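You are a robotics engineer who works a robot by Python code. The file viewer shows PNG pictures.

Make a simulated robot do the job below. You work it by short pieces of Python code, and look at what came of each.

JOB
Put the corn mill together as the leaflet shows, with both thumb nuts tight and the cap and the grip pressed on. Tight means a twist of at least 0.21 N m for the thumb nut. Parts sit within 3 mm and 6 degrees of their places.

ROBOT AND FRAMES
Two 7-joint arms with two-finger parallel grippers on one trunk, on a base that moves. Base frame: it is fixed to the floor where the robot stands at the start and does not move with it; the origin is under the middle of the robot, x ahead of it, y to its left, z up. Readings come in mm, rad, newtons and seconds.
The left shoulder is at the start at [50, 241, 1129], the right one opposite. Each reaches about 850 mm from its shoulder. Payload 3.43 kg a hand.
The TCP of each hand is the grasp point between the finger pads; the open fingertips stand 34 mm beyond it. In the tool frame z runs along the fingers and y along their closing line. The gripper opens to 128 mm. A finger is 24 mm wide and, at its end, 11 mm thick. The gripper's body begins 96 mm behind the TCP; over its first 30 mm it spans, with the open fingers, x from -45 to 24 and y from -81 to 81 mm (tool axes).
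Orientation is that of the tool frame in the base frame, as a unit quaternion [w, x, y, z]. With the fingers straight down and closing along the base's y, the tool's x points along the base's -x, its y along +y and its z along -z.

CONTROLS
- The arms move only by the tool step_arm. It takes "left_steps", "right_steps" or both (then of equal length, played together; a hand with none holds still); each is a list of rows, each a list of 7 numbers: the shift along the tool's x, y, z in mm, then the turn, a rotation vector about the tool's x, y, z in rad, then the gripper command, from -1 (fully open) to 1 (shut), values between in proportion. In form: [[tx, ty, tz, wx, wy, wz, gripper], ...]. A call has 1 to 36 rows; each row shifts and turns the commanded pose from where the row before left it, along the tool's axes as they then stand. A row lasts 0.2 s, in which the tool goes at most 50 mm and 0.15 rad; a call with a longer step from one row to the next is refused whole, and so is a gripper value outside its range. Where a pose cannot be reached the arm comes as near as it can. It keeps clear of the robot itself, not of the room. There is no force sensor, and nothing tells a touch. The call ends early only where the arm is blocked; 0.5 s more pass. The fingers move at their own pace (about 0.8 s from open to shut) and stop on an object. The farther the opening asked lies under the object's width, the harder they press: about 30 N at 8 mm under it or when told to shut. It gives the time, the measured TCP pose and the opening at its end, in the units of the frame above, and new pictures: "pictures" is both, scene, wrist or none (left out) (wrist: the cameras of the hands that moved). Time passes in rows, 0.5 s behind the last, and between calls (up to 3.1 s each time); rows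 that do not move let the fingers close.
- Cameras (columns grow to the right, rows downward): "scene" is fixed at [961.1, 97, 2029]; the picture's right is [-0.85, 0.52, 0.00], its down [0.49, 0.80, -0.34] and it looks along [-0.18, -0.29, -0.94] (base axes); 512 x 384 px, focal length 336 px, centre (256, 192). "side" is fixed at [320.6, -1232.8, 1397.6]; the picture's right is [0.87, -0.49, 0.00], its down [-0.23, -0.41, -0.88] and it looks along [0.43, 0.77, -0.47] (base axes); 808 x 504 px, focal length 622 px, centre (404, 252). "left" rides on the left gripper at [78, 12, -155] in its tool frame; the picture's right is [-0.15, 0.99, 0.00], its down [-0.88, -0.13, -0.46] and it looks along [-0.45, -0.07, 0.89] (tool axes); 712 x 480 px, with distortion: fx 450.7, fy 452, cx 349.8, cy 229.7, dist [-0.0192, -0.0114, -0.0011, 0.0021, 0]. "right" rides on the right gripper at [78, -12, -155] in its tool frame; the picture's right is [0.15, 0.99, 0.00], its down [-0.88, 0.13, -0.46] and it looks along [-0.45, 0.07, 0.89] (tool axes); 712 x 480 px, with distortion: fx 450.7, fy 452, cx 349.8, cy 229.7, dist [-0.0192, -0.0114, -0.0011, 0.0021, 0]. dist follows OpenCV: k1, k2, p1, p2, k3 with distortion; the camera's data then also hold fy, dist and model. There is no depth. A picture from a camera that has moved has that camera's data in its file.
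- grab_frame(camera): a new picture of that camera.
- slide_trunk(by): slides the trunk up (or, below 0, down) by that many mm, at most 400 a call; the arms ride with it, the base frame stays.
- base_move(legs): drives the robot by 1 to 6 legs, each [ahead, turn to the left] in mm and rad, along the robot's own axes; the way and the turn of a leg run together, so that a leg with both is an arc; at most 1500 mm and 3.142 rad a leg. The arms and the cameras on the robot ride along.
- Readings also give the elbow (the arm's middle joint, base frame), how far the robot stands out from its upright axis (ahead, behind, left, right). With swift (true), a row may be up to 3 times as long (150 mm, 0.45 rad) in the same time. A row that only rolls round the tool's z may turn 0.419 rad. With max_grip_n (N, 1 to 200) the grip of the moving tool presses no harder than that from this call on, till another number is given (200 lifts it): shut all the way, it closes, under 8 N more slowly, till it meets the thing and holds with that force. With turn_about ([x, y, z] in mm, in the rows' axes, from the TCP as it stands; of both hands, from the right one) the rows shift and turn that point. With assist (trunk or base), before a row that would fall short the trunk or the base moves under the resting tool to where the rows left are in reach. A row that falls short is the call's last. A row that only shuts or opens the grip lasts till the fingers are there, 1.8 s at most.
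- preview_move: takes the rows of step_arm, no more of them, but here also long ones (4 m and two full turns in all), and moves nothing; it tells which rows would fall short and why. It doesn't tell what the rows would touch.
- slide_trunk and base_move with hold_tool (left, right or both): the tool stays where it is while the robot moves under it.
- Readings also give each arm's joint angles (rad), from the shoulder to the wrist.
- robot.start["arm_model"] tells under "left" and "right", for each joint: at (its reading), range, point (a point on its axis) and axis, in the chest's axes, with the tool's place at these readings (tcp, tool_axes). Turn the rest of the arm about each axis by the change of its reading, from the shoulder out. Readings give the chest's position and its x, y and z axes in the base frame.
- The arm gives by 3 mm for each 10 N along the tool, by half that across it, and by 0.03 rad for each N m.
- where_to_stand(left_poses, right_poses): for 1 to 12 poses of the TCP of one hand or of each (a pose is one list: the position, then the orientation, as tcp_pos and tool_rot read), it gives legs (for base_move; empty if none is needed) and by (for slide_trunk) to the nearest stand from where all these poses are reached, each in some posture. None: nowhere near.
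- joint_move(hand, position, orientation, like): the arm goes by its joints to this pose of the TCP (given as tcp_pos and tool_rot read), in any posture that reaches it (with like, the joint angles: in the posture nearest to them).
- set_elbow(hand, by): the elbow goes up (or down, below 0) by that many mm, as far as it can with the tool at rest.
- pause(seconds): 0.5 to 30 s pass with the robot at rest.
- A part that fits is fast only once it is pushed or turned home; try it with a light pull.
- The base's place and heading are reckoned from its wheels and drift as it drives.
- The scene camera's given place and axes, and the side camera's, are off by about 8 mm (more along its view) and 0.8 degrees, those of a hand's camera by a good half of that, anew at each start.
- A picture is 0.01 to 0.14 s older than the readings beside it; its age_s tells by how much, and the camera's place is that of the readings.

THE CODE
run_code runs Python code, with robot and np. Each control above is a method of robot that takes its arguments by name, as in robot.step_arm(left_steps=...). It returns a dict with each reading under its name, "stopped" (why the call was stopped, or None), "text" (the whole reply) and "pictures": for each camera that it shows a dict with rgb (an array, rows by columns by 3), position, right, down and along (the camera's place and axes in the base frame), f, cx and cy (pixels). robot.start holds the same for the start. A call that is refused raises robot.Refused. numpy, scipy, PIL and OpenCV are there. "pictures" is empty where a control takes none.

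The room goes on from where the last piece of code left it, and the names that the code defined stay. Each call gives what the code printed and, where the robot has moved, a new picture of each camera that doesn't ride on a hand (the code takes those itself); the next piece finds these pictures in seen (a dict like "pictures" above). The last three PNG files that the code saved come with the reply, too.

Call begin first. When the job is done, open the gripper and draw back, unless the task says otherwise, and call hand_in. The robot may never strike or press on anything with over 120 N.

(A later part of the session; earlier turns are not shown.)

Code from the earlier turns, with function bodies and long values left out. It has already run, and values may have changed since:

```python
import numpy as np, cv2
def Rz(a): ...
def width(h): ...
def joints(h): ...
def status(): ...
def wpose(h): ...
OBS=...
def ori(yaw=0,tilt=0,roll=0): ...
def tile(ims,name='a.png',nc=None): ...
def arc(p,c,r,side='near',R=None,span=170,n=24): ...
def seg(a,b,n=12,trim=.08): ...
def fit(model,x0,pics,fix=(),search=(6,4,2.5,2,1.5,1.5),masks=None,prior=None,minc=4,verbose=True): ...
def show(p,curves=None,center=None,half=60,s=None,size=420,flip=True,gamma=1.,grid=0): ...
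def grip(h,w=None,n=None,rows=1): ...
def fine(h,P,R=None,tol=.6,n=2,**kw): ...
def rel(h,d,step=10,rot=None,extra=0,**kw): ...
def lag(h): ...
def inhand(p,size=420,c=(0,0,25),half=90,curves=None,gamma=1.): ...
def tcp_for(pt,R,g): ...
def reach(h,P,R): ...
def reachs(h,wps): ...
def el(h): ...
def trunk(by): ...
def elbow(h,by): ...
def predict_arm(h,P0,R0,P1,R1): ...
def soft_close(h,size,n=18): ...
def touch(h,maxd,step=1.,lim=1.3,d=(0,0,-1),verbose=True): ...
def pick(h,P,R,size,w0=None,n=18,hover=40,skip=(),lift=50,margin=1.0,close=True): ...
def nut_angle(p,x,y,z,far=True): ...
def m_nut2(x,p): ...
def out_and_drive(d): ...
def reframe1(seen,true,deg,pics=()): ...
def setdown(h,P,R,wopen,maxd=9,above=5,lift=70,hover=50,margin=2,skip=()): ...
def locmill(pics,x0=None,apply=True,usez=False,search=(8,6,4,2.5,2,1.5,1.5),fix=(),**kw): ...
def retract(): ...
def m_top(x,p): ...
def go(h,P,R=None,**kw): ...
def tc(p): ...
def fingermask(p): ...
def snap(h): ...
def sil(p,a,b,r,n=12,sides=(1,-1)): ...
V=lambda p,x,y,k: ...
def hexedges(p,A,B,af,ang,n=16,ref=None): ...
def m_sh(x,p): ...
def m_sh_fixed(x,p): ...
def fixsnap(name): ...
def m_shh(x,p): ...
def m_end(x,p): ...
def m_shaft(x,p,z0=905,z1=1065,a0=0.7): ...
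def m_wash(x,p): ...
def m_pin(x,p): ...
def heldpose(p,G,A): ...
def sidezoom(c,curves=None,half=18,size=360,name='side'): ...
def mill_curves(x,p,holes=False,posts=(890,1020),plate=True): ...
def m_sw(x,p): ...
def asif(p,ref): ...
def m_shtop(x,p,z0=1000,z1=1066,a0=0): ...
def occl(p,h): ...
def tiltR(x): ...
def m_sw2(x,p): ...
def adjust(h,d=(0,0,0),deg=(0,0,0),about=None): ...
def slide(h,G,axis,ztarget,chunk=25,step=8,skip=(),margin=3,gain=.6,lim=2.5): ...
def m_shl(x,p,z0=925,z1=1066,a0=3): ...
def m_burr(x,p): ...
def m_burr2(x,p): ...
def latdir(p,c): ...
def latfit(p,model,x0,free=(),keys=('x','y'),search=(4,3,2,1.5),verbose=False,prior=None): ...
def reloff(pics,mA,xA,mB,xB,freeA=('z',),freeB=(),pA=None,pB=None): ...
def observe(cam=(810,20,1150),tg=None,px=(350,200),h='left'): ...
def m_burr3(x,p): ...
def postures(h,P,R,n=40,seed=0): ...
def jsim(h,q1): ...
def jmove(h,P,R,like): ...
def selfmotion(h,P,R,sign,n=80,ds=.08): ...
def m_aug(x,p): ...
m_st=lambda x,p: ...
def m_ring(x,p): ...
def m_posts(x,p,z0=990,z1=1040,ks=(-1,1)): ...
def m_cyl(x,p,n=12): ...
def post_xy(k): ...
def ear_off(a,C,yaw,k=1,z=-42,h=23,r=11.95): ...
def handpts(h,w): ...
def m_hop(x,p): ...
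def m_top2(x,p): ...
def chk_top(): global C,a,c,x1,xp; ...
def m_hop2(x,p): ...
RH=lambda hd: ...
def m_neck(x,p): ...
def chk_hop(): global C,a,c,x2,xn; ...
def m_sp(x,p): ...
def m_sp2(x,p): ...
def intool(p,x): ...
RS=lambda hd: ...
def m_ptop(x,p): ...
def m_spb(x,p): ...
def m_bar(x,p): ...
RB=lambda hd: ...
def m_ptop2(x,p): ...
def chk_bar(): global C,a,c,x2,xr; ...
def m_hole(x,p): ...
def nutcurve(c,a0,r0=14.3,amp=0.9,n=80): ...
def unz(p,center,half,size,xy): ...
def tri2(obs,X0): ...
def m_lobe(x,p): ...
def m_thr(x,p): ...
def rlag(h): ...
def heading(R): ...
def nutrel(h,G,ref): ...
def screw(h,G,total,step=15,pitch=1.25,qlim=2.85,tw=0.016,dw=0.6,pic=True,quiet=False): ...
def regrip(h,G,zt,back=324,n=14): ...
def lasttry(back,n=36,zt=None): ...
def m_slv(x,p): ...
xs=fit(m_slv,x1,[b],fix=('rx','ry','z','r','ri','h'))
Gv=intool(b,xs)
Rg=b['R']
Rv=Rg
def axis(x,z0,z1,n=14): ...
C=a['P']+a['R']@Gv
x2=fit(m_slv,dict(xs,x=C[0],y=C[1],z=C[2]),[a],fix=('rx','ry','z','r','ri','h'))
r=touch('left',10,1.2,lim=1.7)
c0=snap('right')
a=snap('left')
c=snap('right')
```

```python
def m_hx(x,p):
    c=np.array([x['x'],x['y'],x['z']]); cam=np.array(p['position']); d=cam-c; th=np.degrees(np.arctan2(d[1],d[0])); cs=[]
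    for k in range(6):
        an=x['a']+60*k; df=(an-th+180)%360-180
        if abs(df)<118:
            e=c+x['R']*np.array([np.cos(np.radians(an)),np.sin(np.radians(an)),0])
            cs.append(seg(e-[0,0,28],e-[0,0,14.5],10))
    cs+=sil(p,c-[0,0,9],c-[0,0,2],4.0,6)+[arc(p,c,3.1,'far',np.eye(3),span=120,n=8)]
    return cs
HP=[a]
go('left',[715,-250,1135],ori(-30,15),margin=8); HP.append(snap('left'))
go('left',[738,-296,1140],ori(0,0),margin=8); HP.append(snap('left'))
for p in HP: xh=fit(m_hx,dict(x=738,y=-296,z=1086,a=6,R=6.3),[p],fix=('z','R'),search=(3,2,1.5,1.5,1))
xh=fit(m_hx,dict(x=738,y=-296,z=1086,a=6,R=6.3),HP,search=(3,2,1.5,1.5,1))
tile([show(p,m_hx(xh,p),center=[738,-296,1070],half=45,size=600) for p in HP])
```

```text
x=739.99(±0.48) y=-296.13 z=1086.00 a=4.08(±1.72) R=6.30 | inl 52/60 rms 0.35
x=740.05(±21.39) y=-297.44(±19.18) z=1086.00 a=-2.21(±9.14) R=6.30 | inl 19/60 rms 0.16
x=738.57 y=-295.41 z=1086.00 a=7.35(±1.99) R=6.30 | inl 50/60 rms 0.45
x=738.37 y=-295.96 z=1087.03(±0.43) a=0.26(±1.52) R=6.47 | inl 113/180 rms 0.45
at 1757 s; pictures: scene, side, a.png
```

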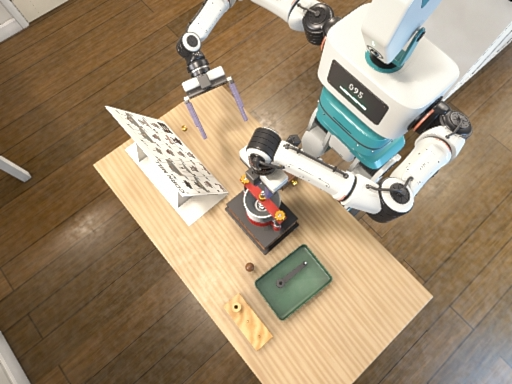

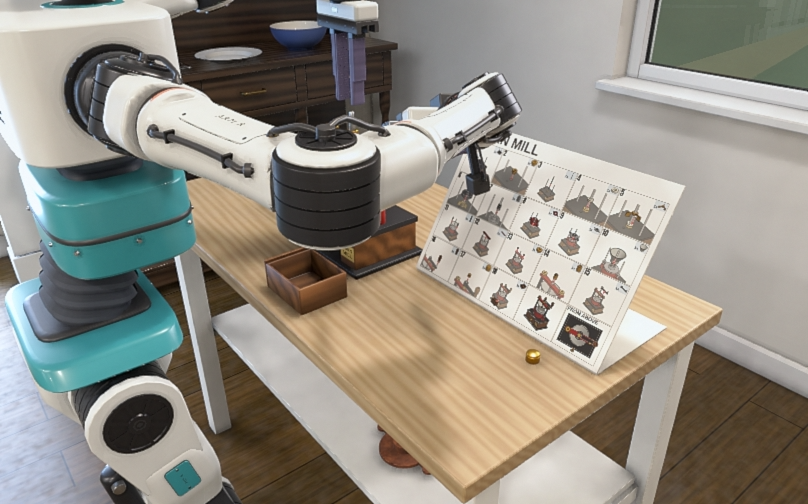

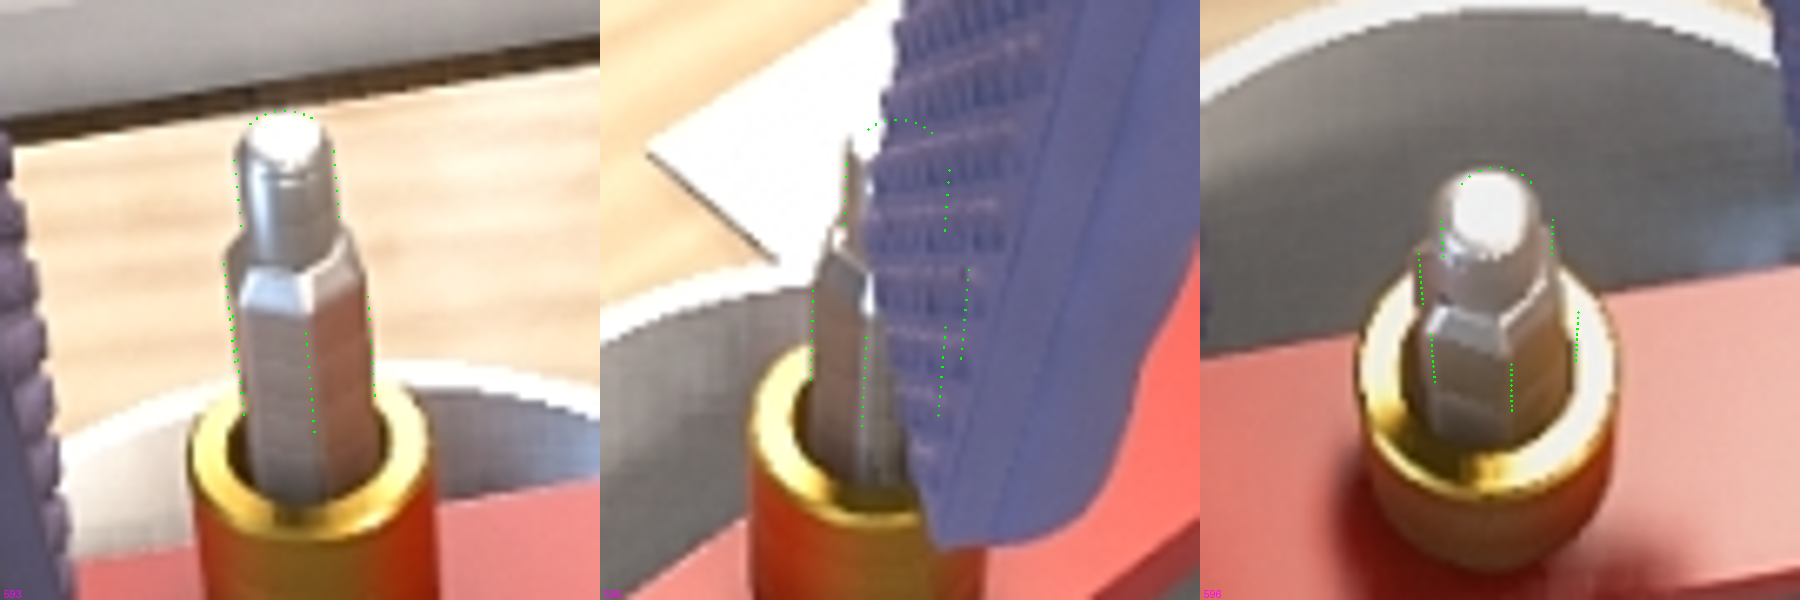

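```python
go('left',[760,-150,1130],ori(-40,0)); grip('left',70)
go('left',[820,-70,930],ori(-50,15)); KP=[snap('left')]
go('left',[844,-73,905],ori(-93,0)); KP.append(snap('left')); status()
def m_hub(x,p):
    Q=tiltR(x); c=np.array([x['x'],x['y'],x['z']]); R=Q@Rz(np.radians(x['a'])); cs=[arc(p,c,x['r'],'far',Q,span=170,n=24)]
    V=[c+R@[x['R']*np.cos(k*np.pi/3+np.pi/6),x['R']*np.sin(k*np.pi/3+np.pi/6),0] for k in range(7)]
    return cs+[seg(V[k],V[k+1],6,0.18) for k in range(6)]
xk=fit(m_hub,dict(x=844,y=-73,z=825.5,a=177,r=14.8,R=6.9,rx=0,ry=0),KP,fix=('rx','ry'))
tile([show(p,m_hub(xk,p),center=[844,-73,820],half=60,size=600) for p in KP]+[show(KP[0],None,center=[790,-73,820],half=150,size=600)])
```

```text
left [956.2, 104.2, 906.6] [-0.003, 0.734, 0.679, 0.002] w 70.3 q [1.435, 0.48, -1.59, 0.991, 1.51, -1.443, -1.112] el [691.0, 236.5, 1183.5]
right [786.2, -377.7, 1095.7] [0.379, -0.474, 0.719, 0.338] w 127.8 q [1.204, 1.447, -1.213, 1.859, 2.491, -1.023, -1.07] el [450.3, -671.3, 1206.7]
base [350.5, -124.3, -0.017] chest [352.7, -122.1, 1222.0] trunk [-390.0, 11.0] out [666.0, 280.0, 427.0, 606.0] t 1764.7
x=845.37 y=-73.05 z=824.78 a=177.60(±2.78) r=14.72 R=6.62 rx=0.00 ry=0.00 | inl 117/120 rms 0.24
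at 1765 s; pictures: scene, side, a.png
```

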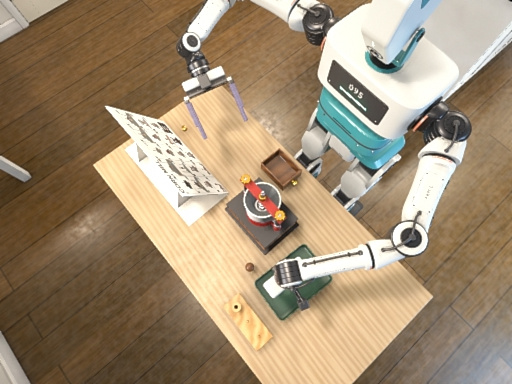

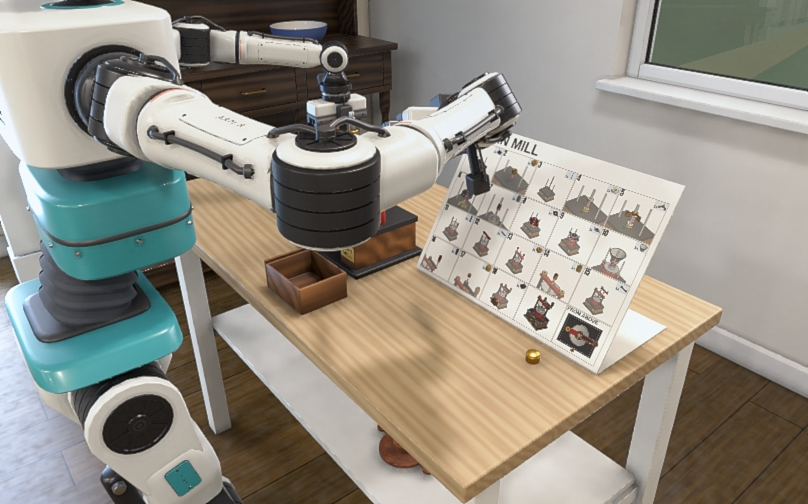

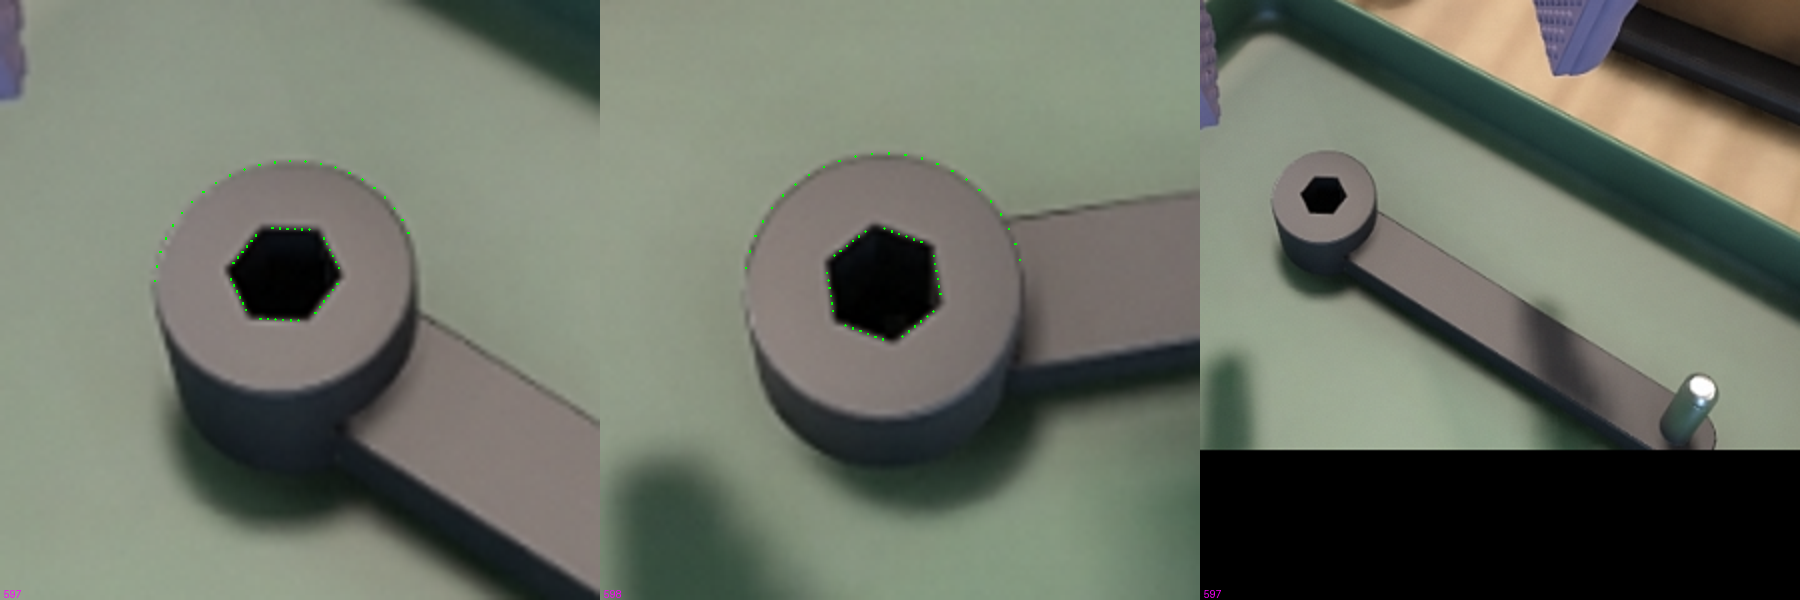

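```python
def m_crank(x,p):
    Q=tiltR(x); c=np.array([x['x'],x['y'],x['z']]); R=Q@Rz(np.radians(x['a']))
    return m_hub(x,p)+[seg(c+R@[34,k*x['w'],-x['d']],c+R@[92,k*x['w'],-x['d']],16,0) for k in(-1,1)]
xk=fit(m_crank,dict(xk,w=8.5,d=11),KP,fix=('rx','ry'),search=(4,3,2,1.5,1.5))
tile([show(p,m_crank(xk,p),center=[805,-73,820],half=130,size=800) for p in KP])
```

```text
x=845.35 y=-73.02 z=824.85 a=176.86 r=14.72 R=6.62 rx=0.00 ry=0.00 w=8.18 d=8.63(±0.89) | inl 174/184 rms 0.31
at 1765 s; pictures: a.png
```

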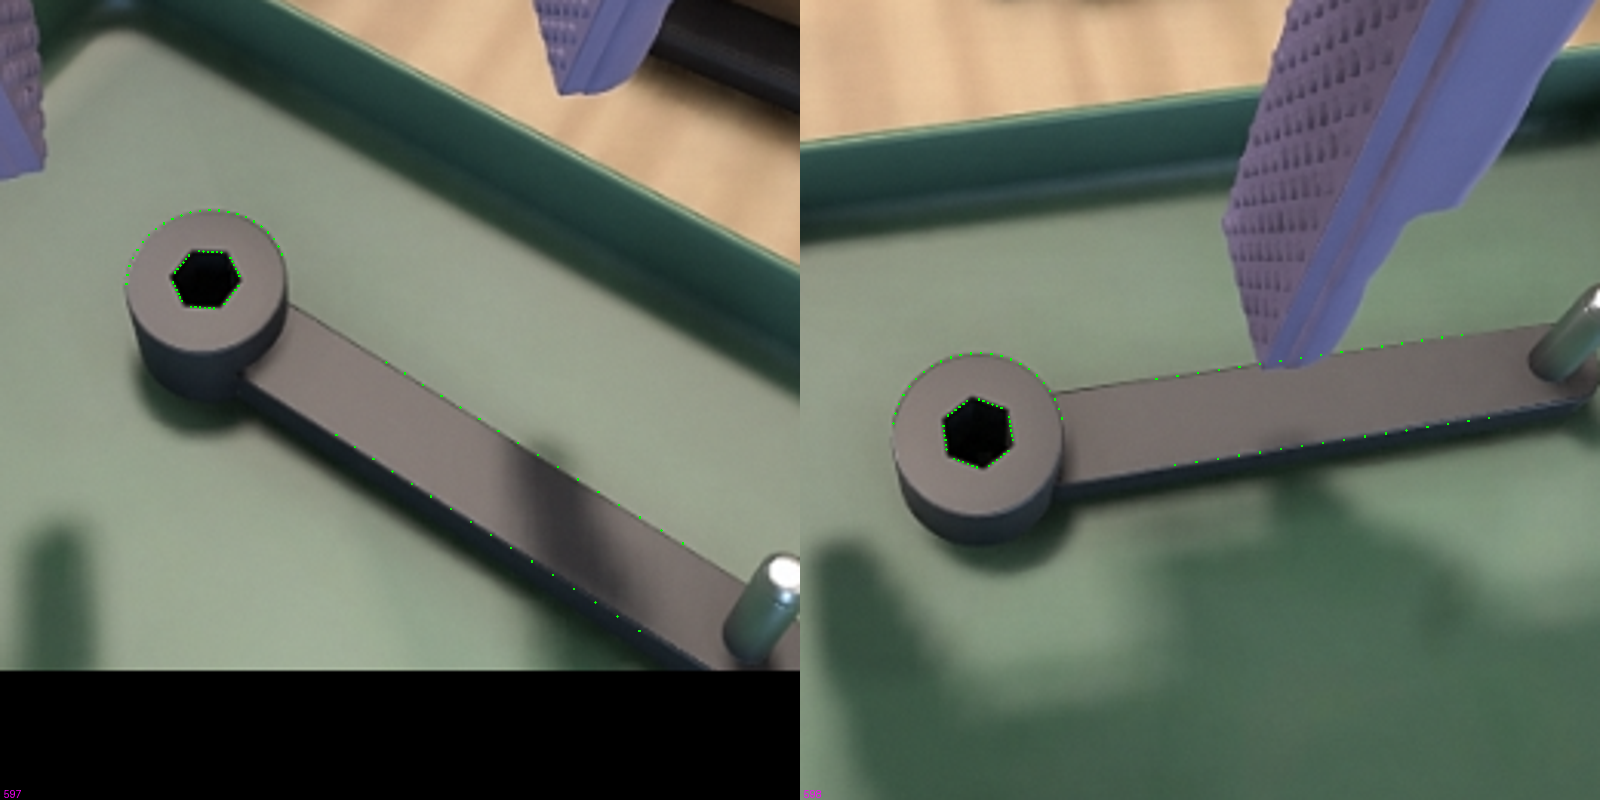

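```python
for k in ('crank','crankhub'): OBS.pop(k)
go('left',[845,-73,905],ori(-138,0)); Rk=ori(-183.1,0)
go('left',[845,-73,900],Rk); KP.append(snap('left')); print(joints('left'))
xk2=fit(m_crank,dict(xk),KP,fix=(),search=(4,3,2,1.5,1.5))
grip('left',46); print(width('left'))
Pk=np.array([845.35,-73.0,824.85+34-17])
go('left',Pk+[0,0,22],Rk,margin=3)
go('left',Pk,Rk,margin=2,step=8); fine('left',Pk,Rk,n=1,margin=2)
a=snap('left'); x1=fit(m_crank,xk,[a],fix=('rx','ry','z','r','R','w','d'),search=(4,3,2,1.5,1.5)); g=intool(a,x1); print(g,heading(a['R']))
tile([show(a,m_crank(x1,a),center=[830,-73,820],half=150,size=800)])
```

```text
[ 1.43  0.47 -1.6   0.96  1.53 -1.42 -2.7 ]
x=845.37 y=-73.00 z=824.85 a=176.86 r=14.78 R=6.63 rx=0.60(±1.46) ry=-0.02(±0.90) w=8.23 d=8.32(±0.94) | inl 224/276 rms 0.33
47.4
x=845.65 y=-73.76 z=824.85 a=177.03 r=14.72 R=6.62 rx=0.00 ry=0.00 w=8.18 d=8.63 | inl 76/92 rms 0.36
[-0.01 -0.   17.71] 176.98865728379664
at 1775 s; pictures: scene, side, a.png
```

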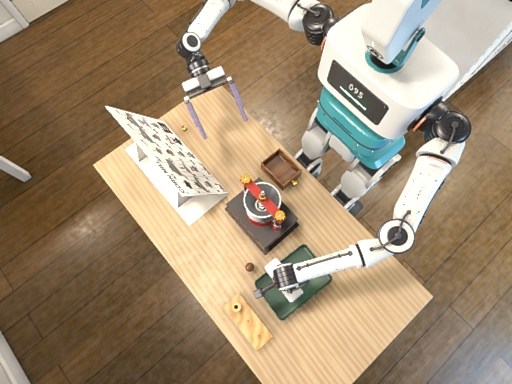

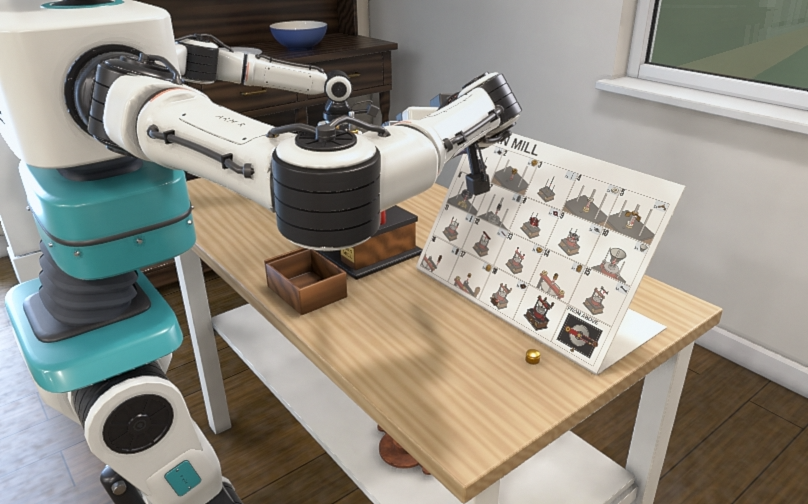

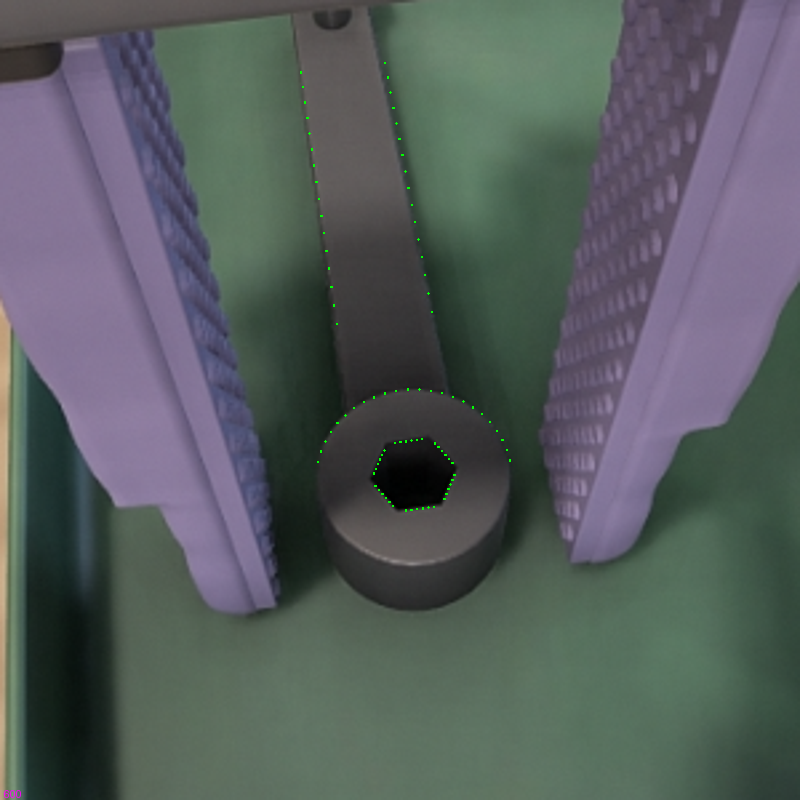

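```python
soft_close('left',30,35); print(width('left'))
b=snap('left'); xs=fit(m_crank,x1,[b],fix=('rx','ry','z','r','R','w','d'),search=(4,3,2,1.5,1.5)); Gk=intool(b,xs); Rg=b['R']; xcr=dict(xs); print(Gk)
rel('left',[0,0,15],5); rel('left',[0,0,45],15)
a=snap('left'); C=a['P']+a['R']@Gk
x2=fit(m_crank,dict(xs,x=C[0],y=C[1],z=C[2]),[a],fix=('rx','ry','z','r','R','w','d'),search=(4,3,2,1.5,1.5)); print(intool(a,x2),width('left'))
tile([show(b,None,center=b['P']+b['R']@Gk+[-25,0,0],half=150,size=700),show(a,None,center=C+[-25,0,0],half=150,size=700)])
```

```text
30.3
x=845.57 y=-74.03 z=824.85 a=177.24 r=14.72 R=6.62 rx=0.00 ry=0.00 w=8.18 d=8.63 | inl 77/92 rms 0.39
[ 0.28  0.09 17.59]
x=846.39 y=-73.24 z=884.29 a=177.12 r=14.72 R=6.62 rx=0.00 ry=0.00 w=8.18 d=8.63 | inl 85/92 rms 0.40
[ 0.32  0.14 17.59] 30.3
at 1781 s; pictures: scene, side, a.png
```

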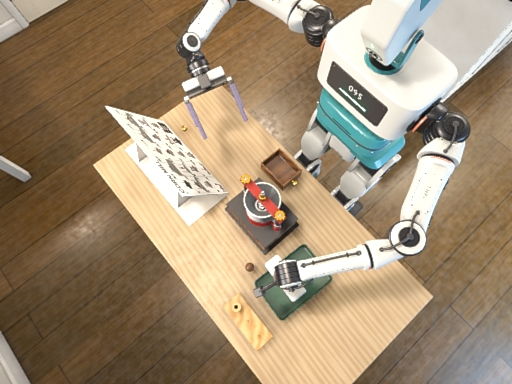

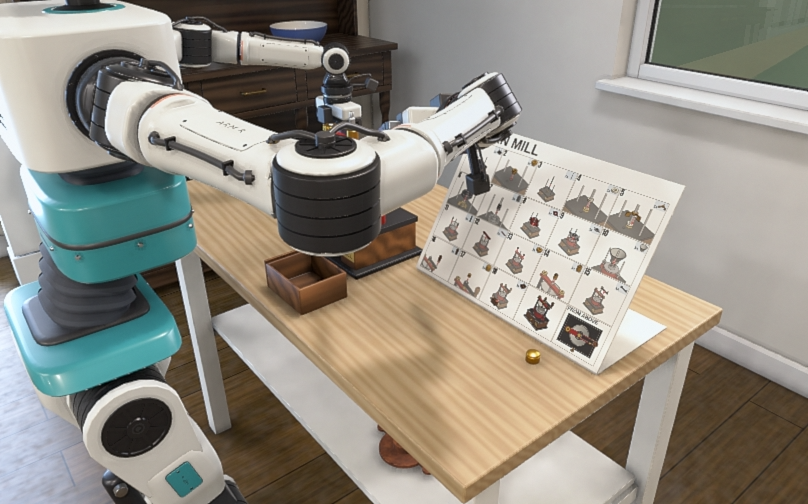

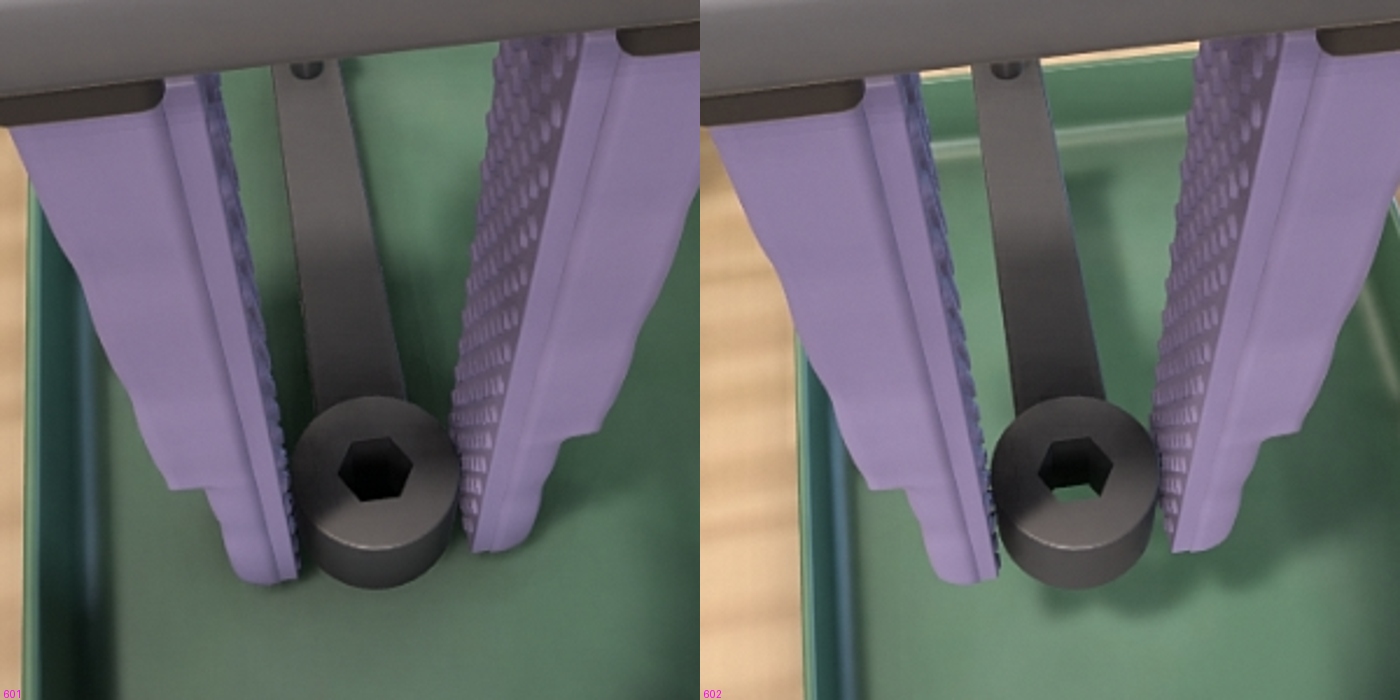

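```python
OBS.pop('crankpin')
RK=lambda an: Rz(np.radians(an-xcr['a']))@Rg
P0,R0=wpose('left'); go('left',P0+[-10,0,150],R0)
go('left',tcp_for([810,-100,1125],RK(185),Gk),RK(185))
go('left',tcp_for([775,-330,1125],RK(170),Gk),RK(170),margin=10)
c=snap('right'); a=snap('left'); C=a['P']+a['R']@Gk; status(); print(C)
Rr=a['R']@Rg.T@Rz(np.radians(xcr['a']))
cs=[seg(C+Rr@[0,0,dz],C+Rr@[125,0,dz],25,0) for dz in (0,-10,-20)]
tile([show(c,cs,center=C+Rr@[50,0,-5],half=110,size=1100)])
```

```text
left [884.4, -153.9, 1142.2] [-0.002, 0.995, -0.096, -0.004] w 30.3 q [1.826, -0.058, -1.459, 0.862, 1.709, -1.817, -2.363] el [705.5, 77.0, 1303.6]
right [786.3, -377.6, 1095.0] [0.379, -0.474, 0.719, 0.339] w 127.8 q [1.157, 1.445, -1.173, 1.859, 2.485, -1.019, -1.075] el [448.2, -670.9, 1208.7]
base [350.5, -124.2, -0.017] chest [352.8, -123.8, 1225.3] trunk [-394.0, 7.0] out [631.0, 280.0, 295.0, 606.0] t 1788.4
[ 776.15 -332.16 1124.41]
at 1788 s; pictures: scene, side, a.png
```

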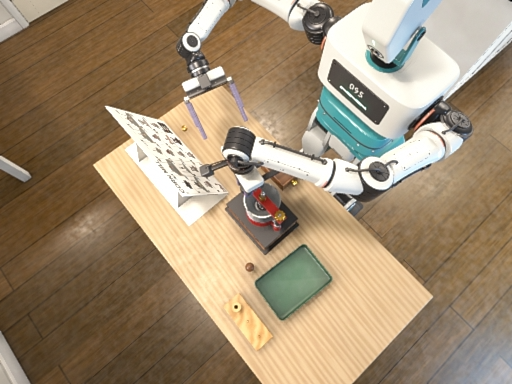

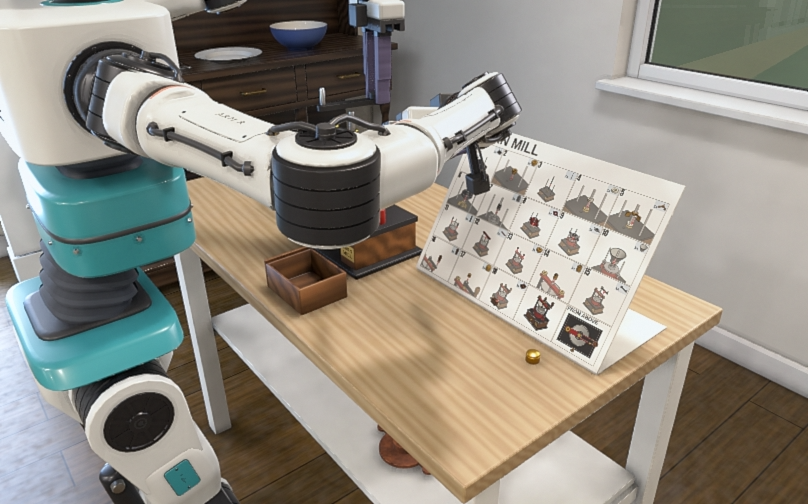

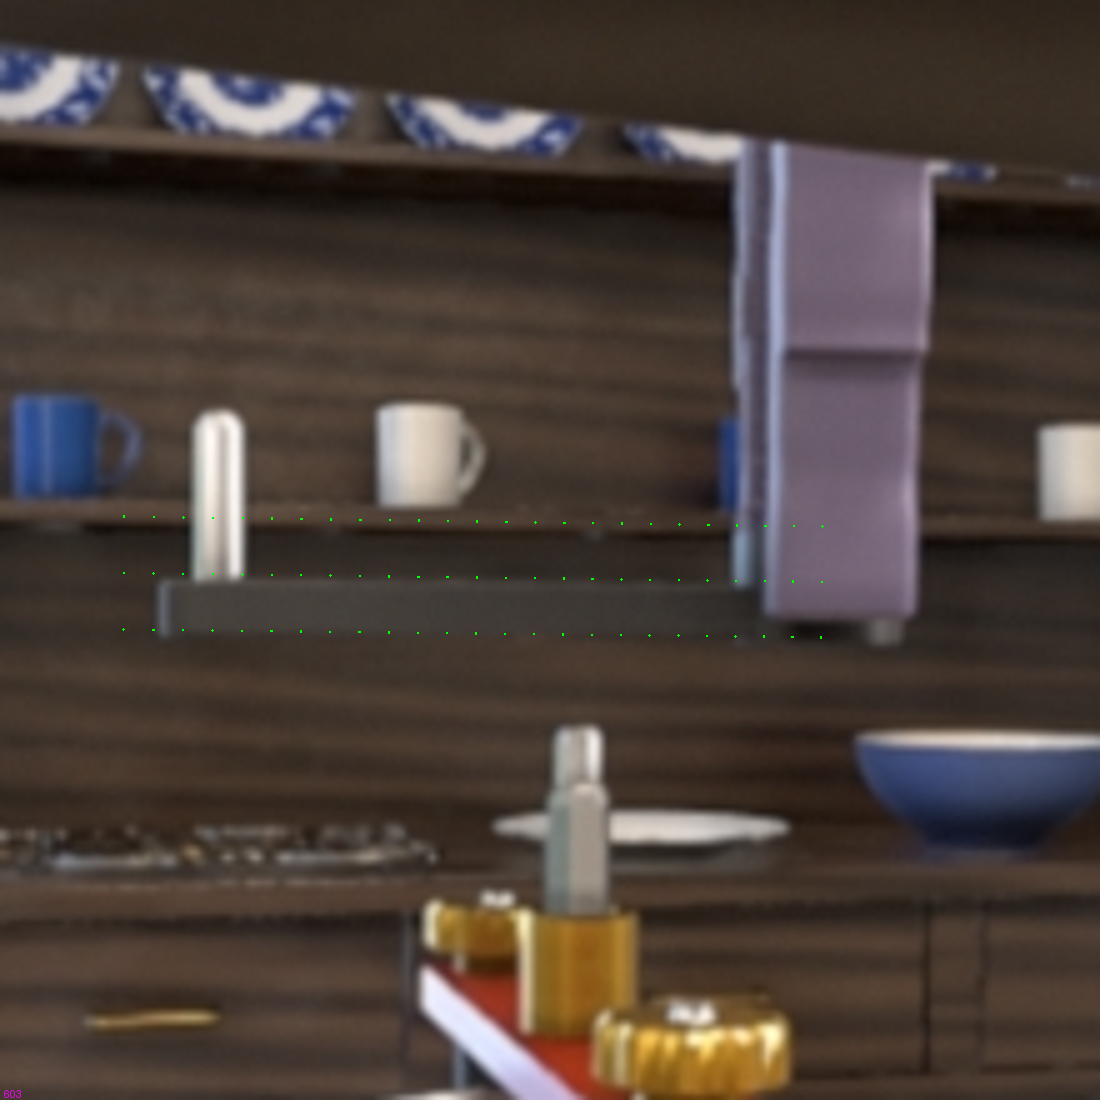

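```python
go('left',tcp_for([750,-296,1130],RK(222),Gk),RK(222),margin=8)
Rk=RK(275)
go('left',tcp_for([738.3,-296,1128],Rk,Gk),Rk,margin=8); fine('left',tcp_for([738.3,-296,1128],Rk,Gk),Rk,n=1,margin=5)
a=snap('left'); c=snap('right'); C=a['P']+a['R']@Gk; print(C)
x2=fit(m_crank,dict(xs,x=C[0],y=C[1],z=C[2],a=275),[a],fix=('rx','ry','z','r','R','w','d'),search=(4,3,2,1.5,1.5)); print(intool(a,x2))
tile([show(a,m_crank(x2,a)+axis(x2,1030,1105),center=C-[0,0,35],half=80,size=700),show(c,m_crank(x2,c)+axis(x2,1030,1105),center=C-[0,0,30],half=50,size=700)])
```

```text
[ 737.76 -296.42 1126.86]
x=737.81 y=-296.39 z=1126.86 a=275.11 r=14.72 R=6.62 rx=0.00 ry=0.00 w=8.18 d=8.63 | inl 85/92 rms 0.38
[ 0.31  0.14 17.59]
at 1794 s; pictures: scene, side, a.png
```

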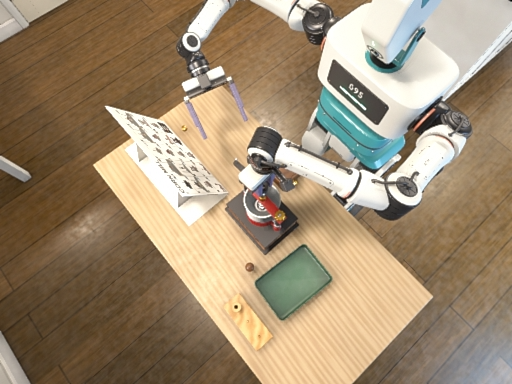

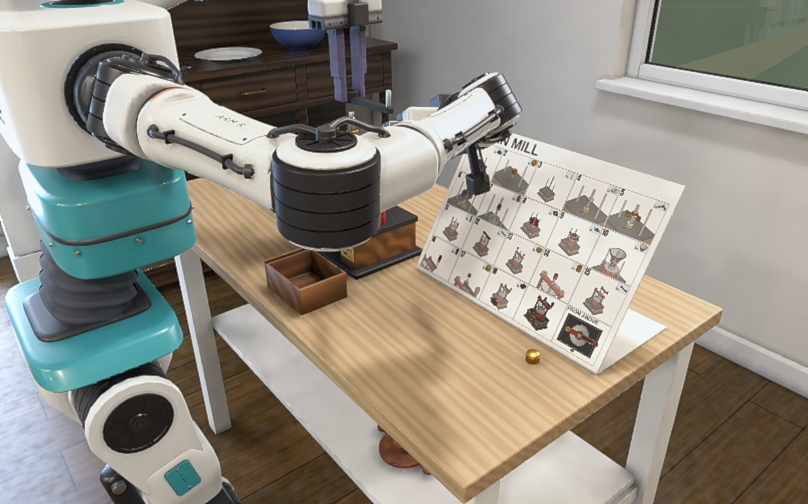

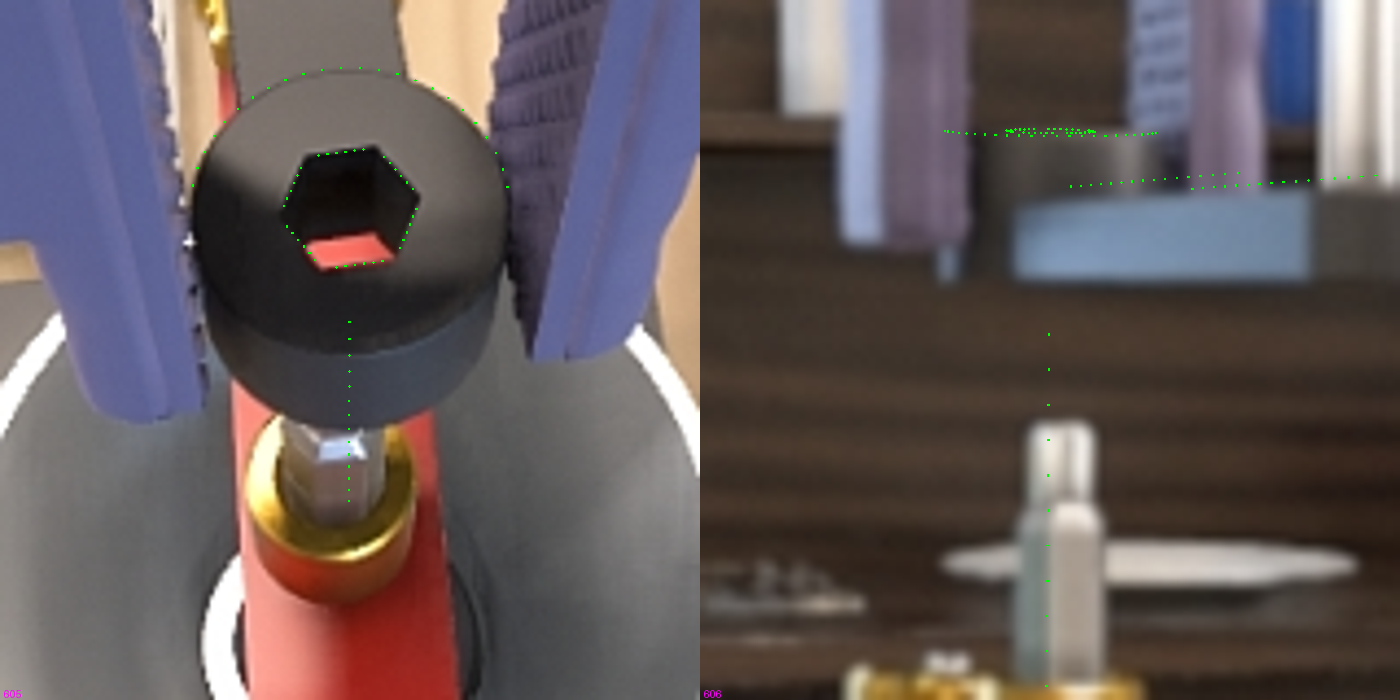

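```python
def m_slv2(x,p):
    c=np.array([x['x'],x['y'],x['z']]); I=np.eye(3)
    return [arc(p,c,7.1,'near',I,span=170,n=16),arc(p,c-[0,0,22.8],10.7,'near',I,span=130,n=14)]+sil(p,c-[0,0,2],c-[0,0,20],10.8,8)
xl=fit(m_slv2,dict(x=739.6,y=-296,z=1052.5),[a],fix=('z',)); print(xl['x']-x2['x'],xl['y']-x2['y'])
im=[show(a,m_slv2(xl,a),center=C-[0,0,70],half=50,size=500)]
rel('left',[1.85,float(np.clip(xl['y']-x2['y'],-1.5,1.5)),-14],6)
r=touch('left',12,1.5,lim=2.0)
a=snap('left'); c=snap('right'); C=a['P']+a['R']@Gk; print(C)
x2=fit(m_crank,dict(xs,x=C[0],y=C[1],z=C[2],a=275),[a],fix=('rx','ry','z','r','R','w','d'),search=(4,3,2,1.5,1.5)); print(intool(a,x2))
tile(im+[show(a,m_crank(x2,a)+axis(x2,1070,1105),center=C-[0,0,5],half=45,size=500,gamma=0.6),show(c,axis(x2,1030,1105),center=C-[0,0,20],half=40,size=500)])
```

```text
x=740.09 y=-294.82 z=1052.50 | inl 38/46 rms 0.47
2.281993517656474 1.5697313123426397
touch [(1.5, -0.3), (3.0, 0.3), (4.5, -1.2), (6.0, 0.2), (7.5, 0.8), (9.0, 0.7), (10.5, 0.9), (12.0, -0.2)] free pos [ 739.73 -294.47 1119.26]
[ 739.89 -294.48 1101.53]
x=739.93 y=-294.45 z=1101.53 a=275.11 r=14.72 R=6.62 rx=0.00 ry=0.00 w=8.18 d=8.63 | inl 85/92 rms 0.37
[ 0.31  0.13 17.59]
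at 1800 s; pictures: scene, side, a.png
```

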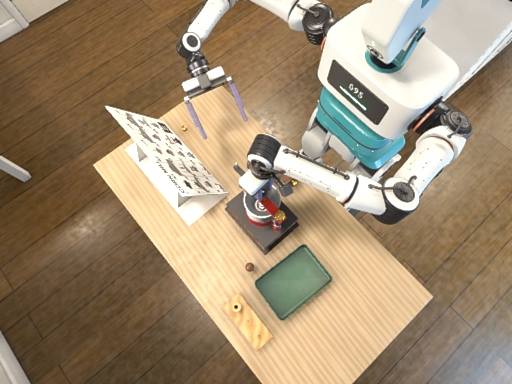

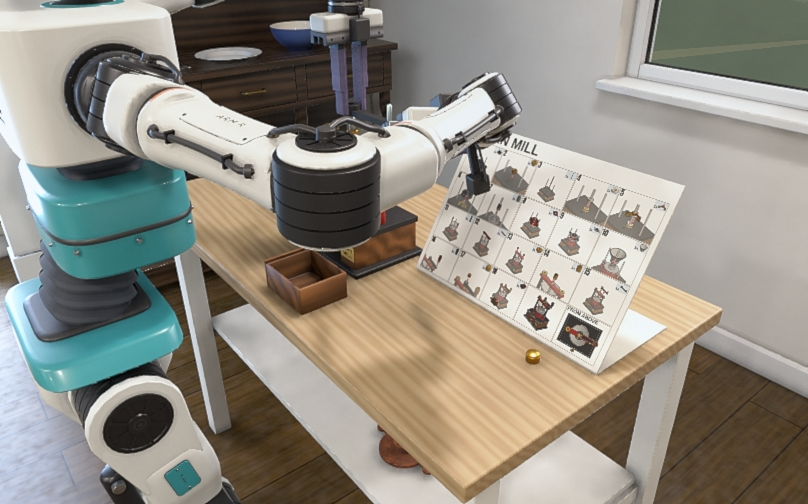

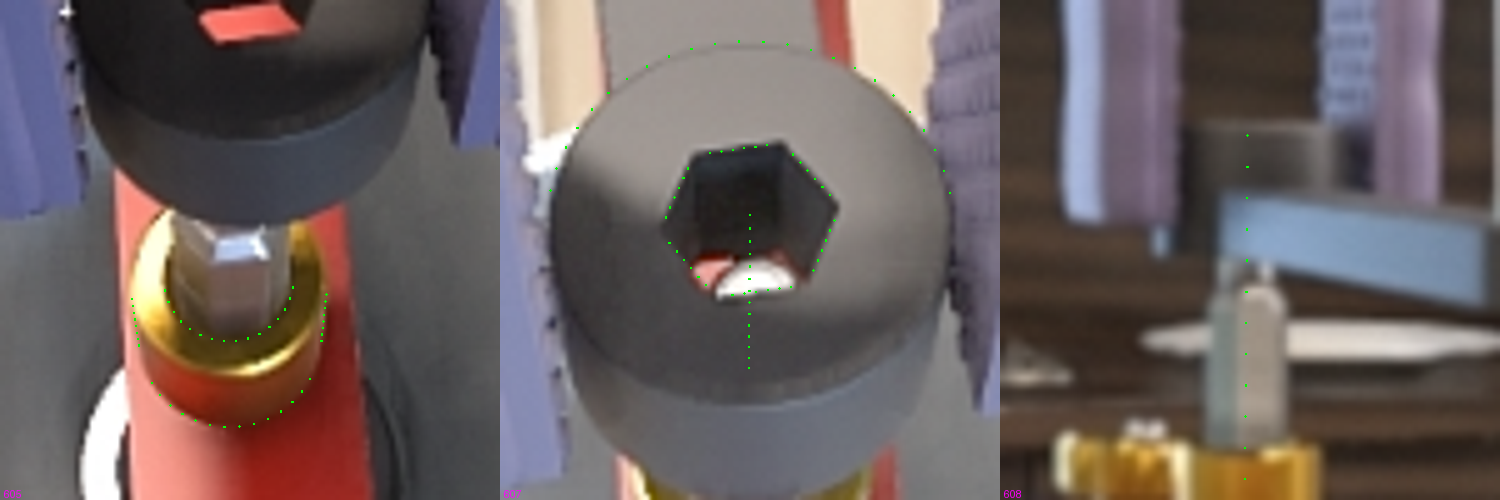

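```python
rel('left',[-0.4,0.3,0],3)
r=touch('left',15,1.0,lim=1.8)
a=snap('left'); c=snap('right'); C=a['P']+a['R']@Gk; print(C)
x2=fit(m_crank,dict(xs,x=C[0],y=C[1],z=C[2],a=275),[a],fix=('rx','ry','z','r','R','w','d'),search=(4,3,2,1.5,1.5)); print(intool(a,x2))
tile([show(a,m_crank(x2,a),center=C-[0,0,5],half=45,size=600,gamma=0.6),show(c,None,center=C-[0,0,20],half=50,size=600)])
```

```text
touch [(1.0, 0.9), (2.0, 1.1), (3.0, 1.1), (4.0, 1.0), (5.0, 0.1), (6.0, 0.3), (7.0, -0.1), (8.0, 0.6), (9.0, 0.4), (10.0, 1.0), (11.0, 0.2), (12.0, -0.6), (13.0, 0.4), (14.0, 0.4), (15.0, -0.1)] free pos [ 740.17 -295.   1104.2 ]
[ 739.7  -294.94 1086.5 ]
x=739.72 y=-294.96 z=1086.50 a=275.14 r=14.72 R=6.62 rx=0.00 ry=0.00 w=8.18 d=8.63 | inl 85/92 rms 0.38
[ 0.26  0.11 17.59]
at 1808 s; pictures: scene, side, a.png
```

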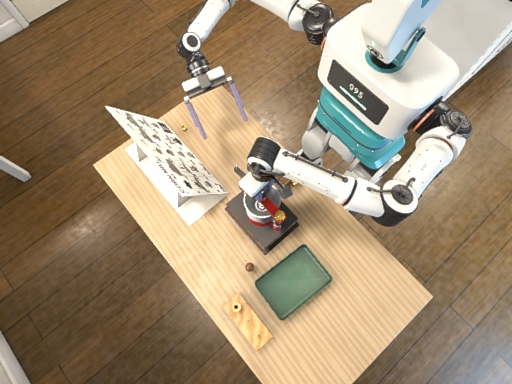

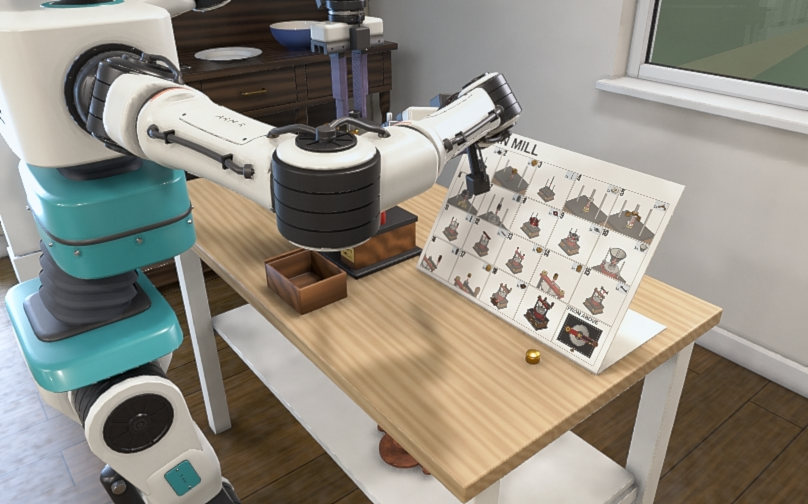

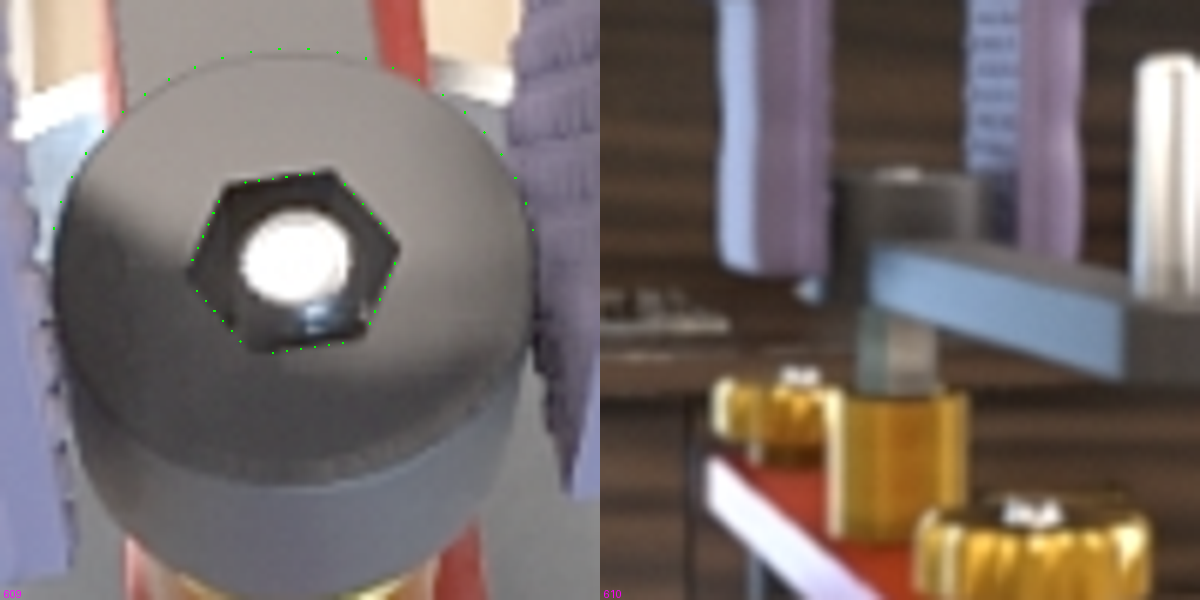

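```python
r=touch('left',18,1.5,lim=1.8); C=wpose('left')[0]+wpose('left')[1]@Gk; print(C)
assert r and C[2]<1075
rel('left',[0,0,1.8],2)
adjust('left',(0,0,0),(0,0,-4.4),about=C); print(heading(wpose('left')[1]),rlag('left'))
grip('left',None,6); grip('left',46); print(width('left'))
rel('left',[0,0,20],8); rel('left',[0,0,35],15)
a=snap('left'); c=snap('right')
x2=fit(m_crank,dict(xs,x=739.5,y=-295.5,z=C[2],a=270.8),[a],fix=('rx','ry','z','r','R','w','d'),search=(4,3,2,1.5,1.5))
tile([show(a,m_crank(x2,a),center=[739,-330,1065],half=130,size=700),show(c,None,center=[739,-340,1060],half=75,size=700)])
```

```text
touch [(1.5, 0.1), (3.0, -0.9), (4.5, -0.3), (6.0, -0.2), (7.5, -0.7), (9.0, -0.4), (10.5, -0.3), (12.0, -0.4), (13.5, -0.6), (15.0, -1.6), (16.5, -0.1), (18.0, 1.1)] free pos [ 739.24 -295.54 1087.32]
[ 739.25 -295.35 1069.73]
Traceback (most recent call last):
  File "code229", line 2, in <module>
    assert r and C[2]<1075
           ^^^^^^^^^^^^^^^
AssertionError
at 1814 s; pictures: scene, side
```

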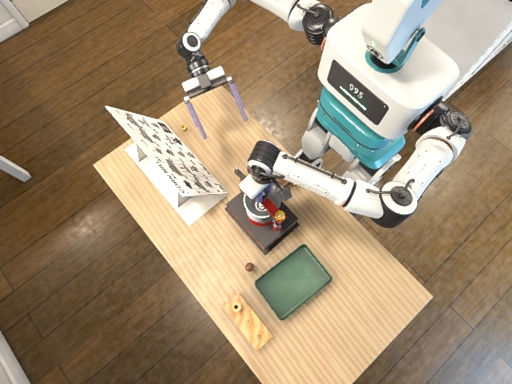

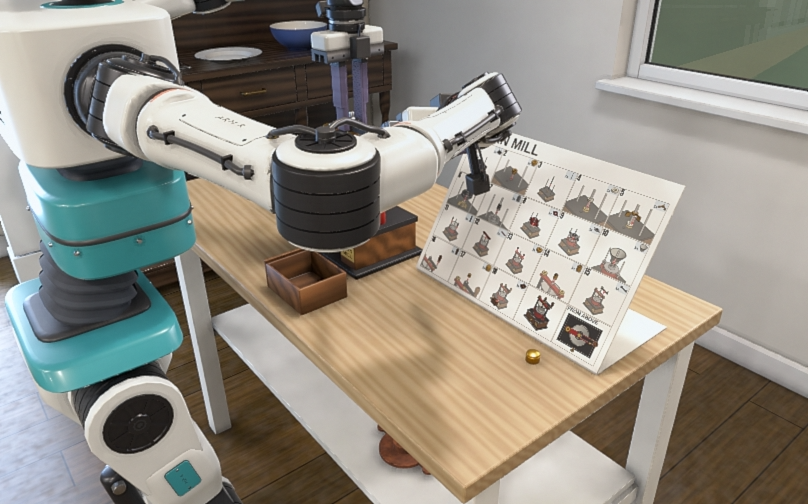

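```python
a=snap('left'); c=snap('right'); C=a['P']+a['R']@Gk; print(C,lag('left'))
tile([show(a,None,center=C-[0,0,5],half=60,size=600,gamma=0.7),show(c,None,center=C-[0,20,15],half=55,size=600,gamma=0.7)])
```

```text
[ 739.28 -295.28 1070.06] [-0.5  -1.14  0.73]
at 1814 s; pictures: a.png
```

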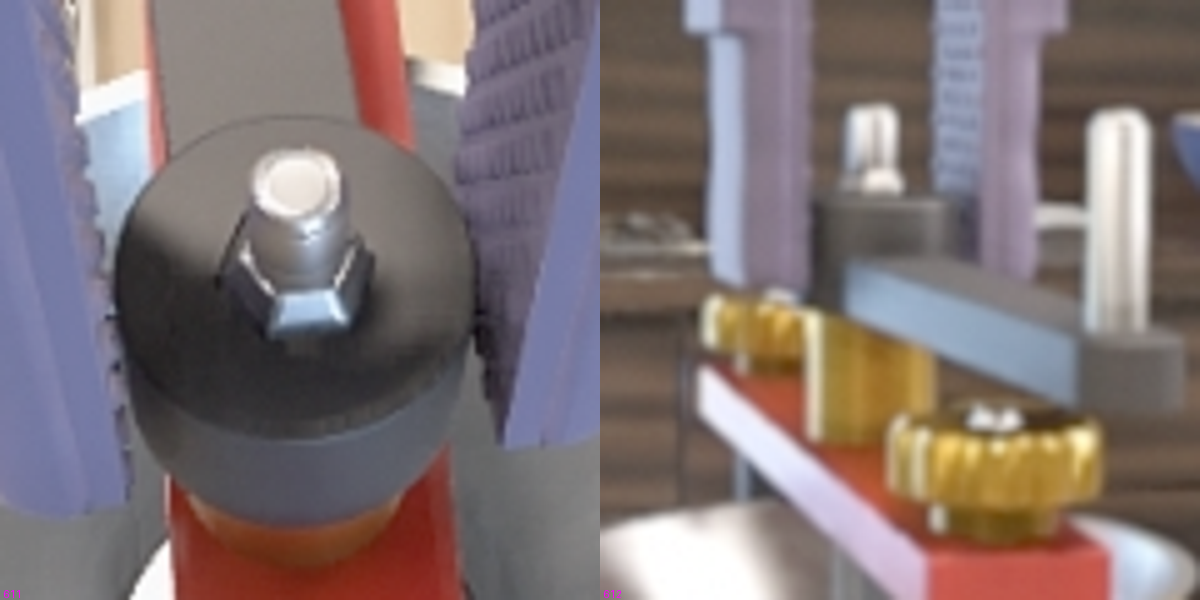

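```python
rel('left',[0,0,2.0],2)
adjust('left',(0,0,0),(0,0,-4.4),about=C); print(heading(wpose('left')[1]),rlag('left'))
grip('left',None,6); grip('left',46); print(width('left'))
rel('left',[0,0,20],8); rel('left',[0,0,35],15)
a=snap('left'); c=snap('right')
x2=fit(m_crank,dict(xs,x=739.5,y=-295.5,z=1070,a=270.8),[a],fix=('rx','ry','z','r','R','w','d'),search=(4,3,2,1.5,1.5))
tile([show(a,m_crank(x2,a),center=[739,-330,1065],half=130,size=700),show(c,None,center=[739,-340,1060],half=75,size=700,gamma=0.8)])
```

```text
-89.67076818699931 [ 0. -0. -0.]
45.6
x=739.19 y=-297.24 z=1070.00 a=270.96 r=14.72 R=6.62 rx=0.00 ry=0.00 w=8.18 d=8.63 | inl 75/92 rms 0.41
at 1818 s; pictures: scene, side, a.png
```

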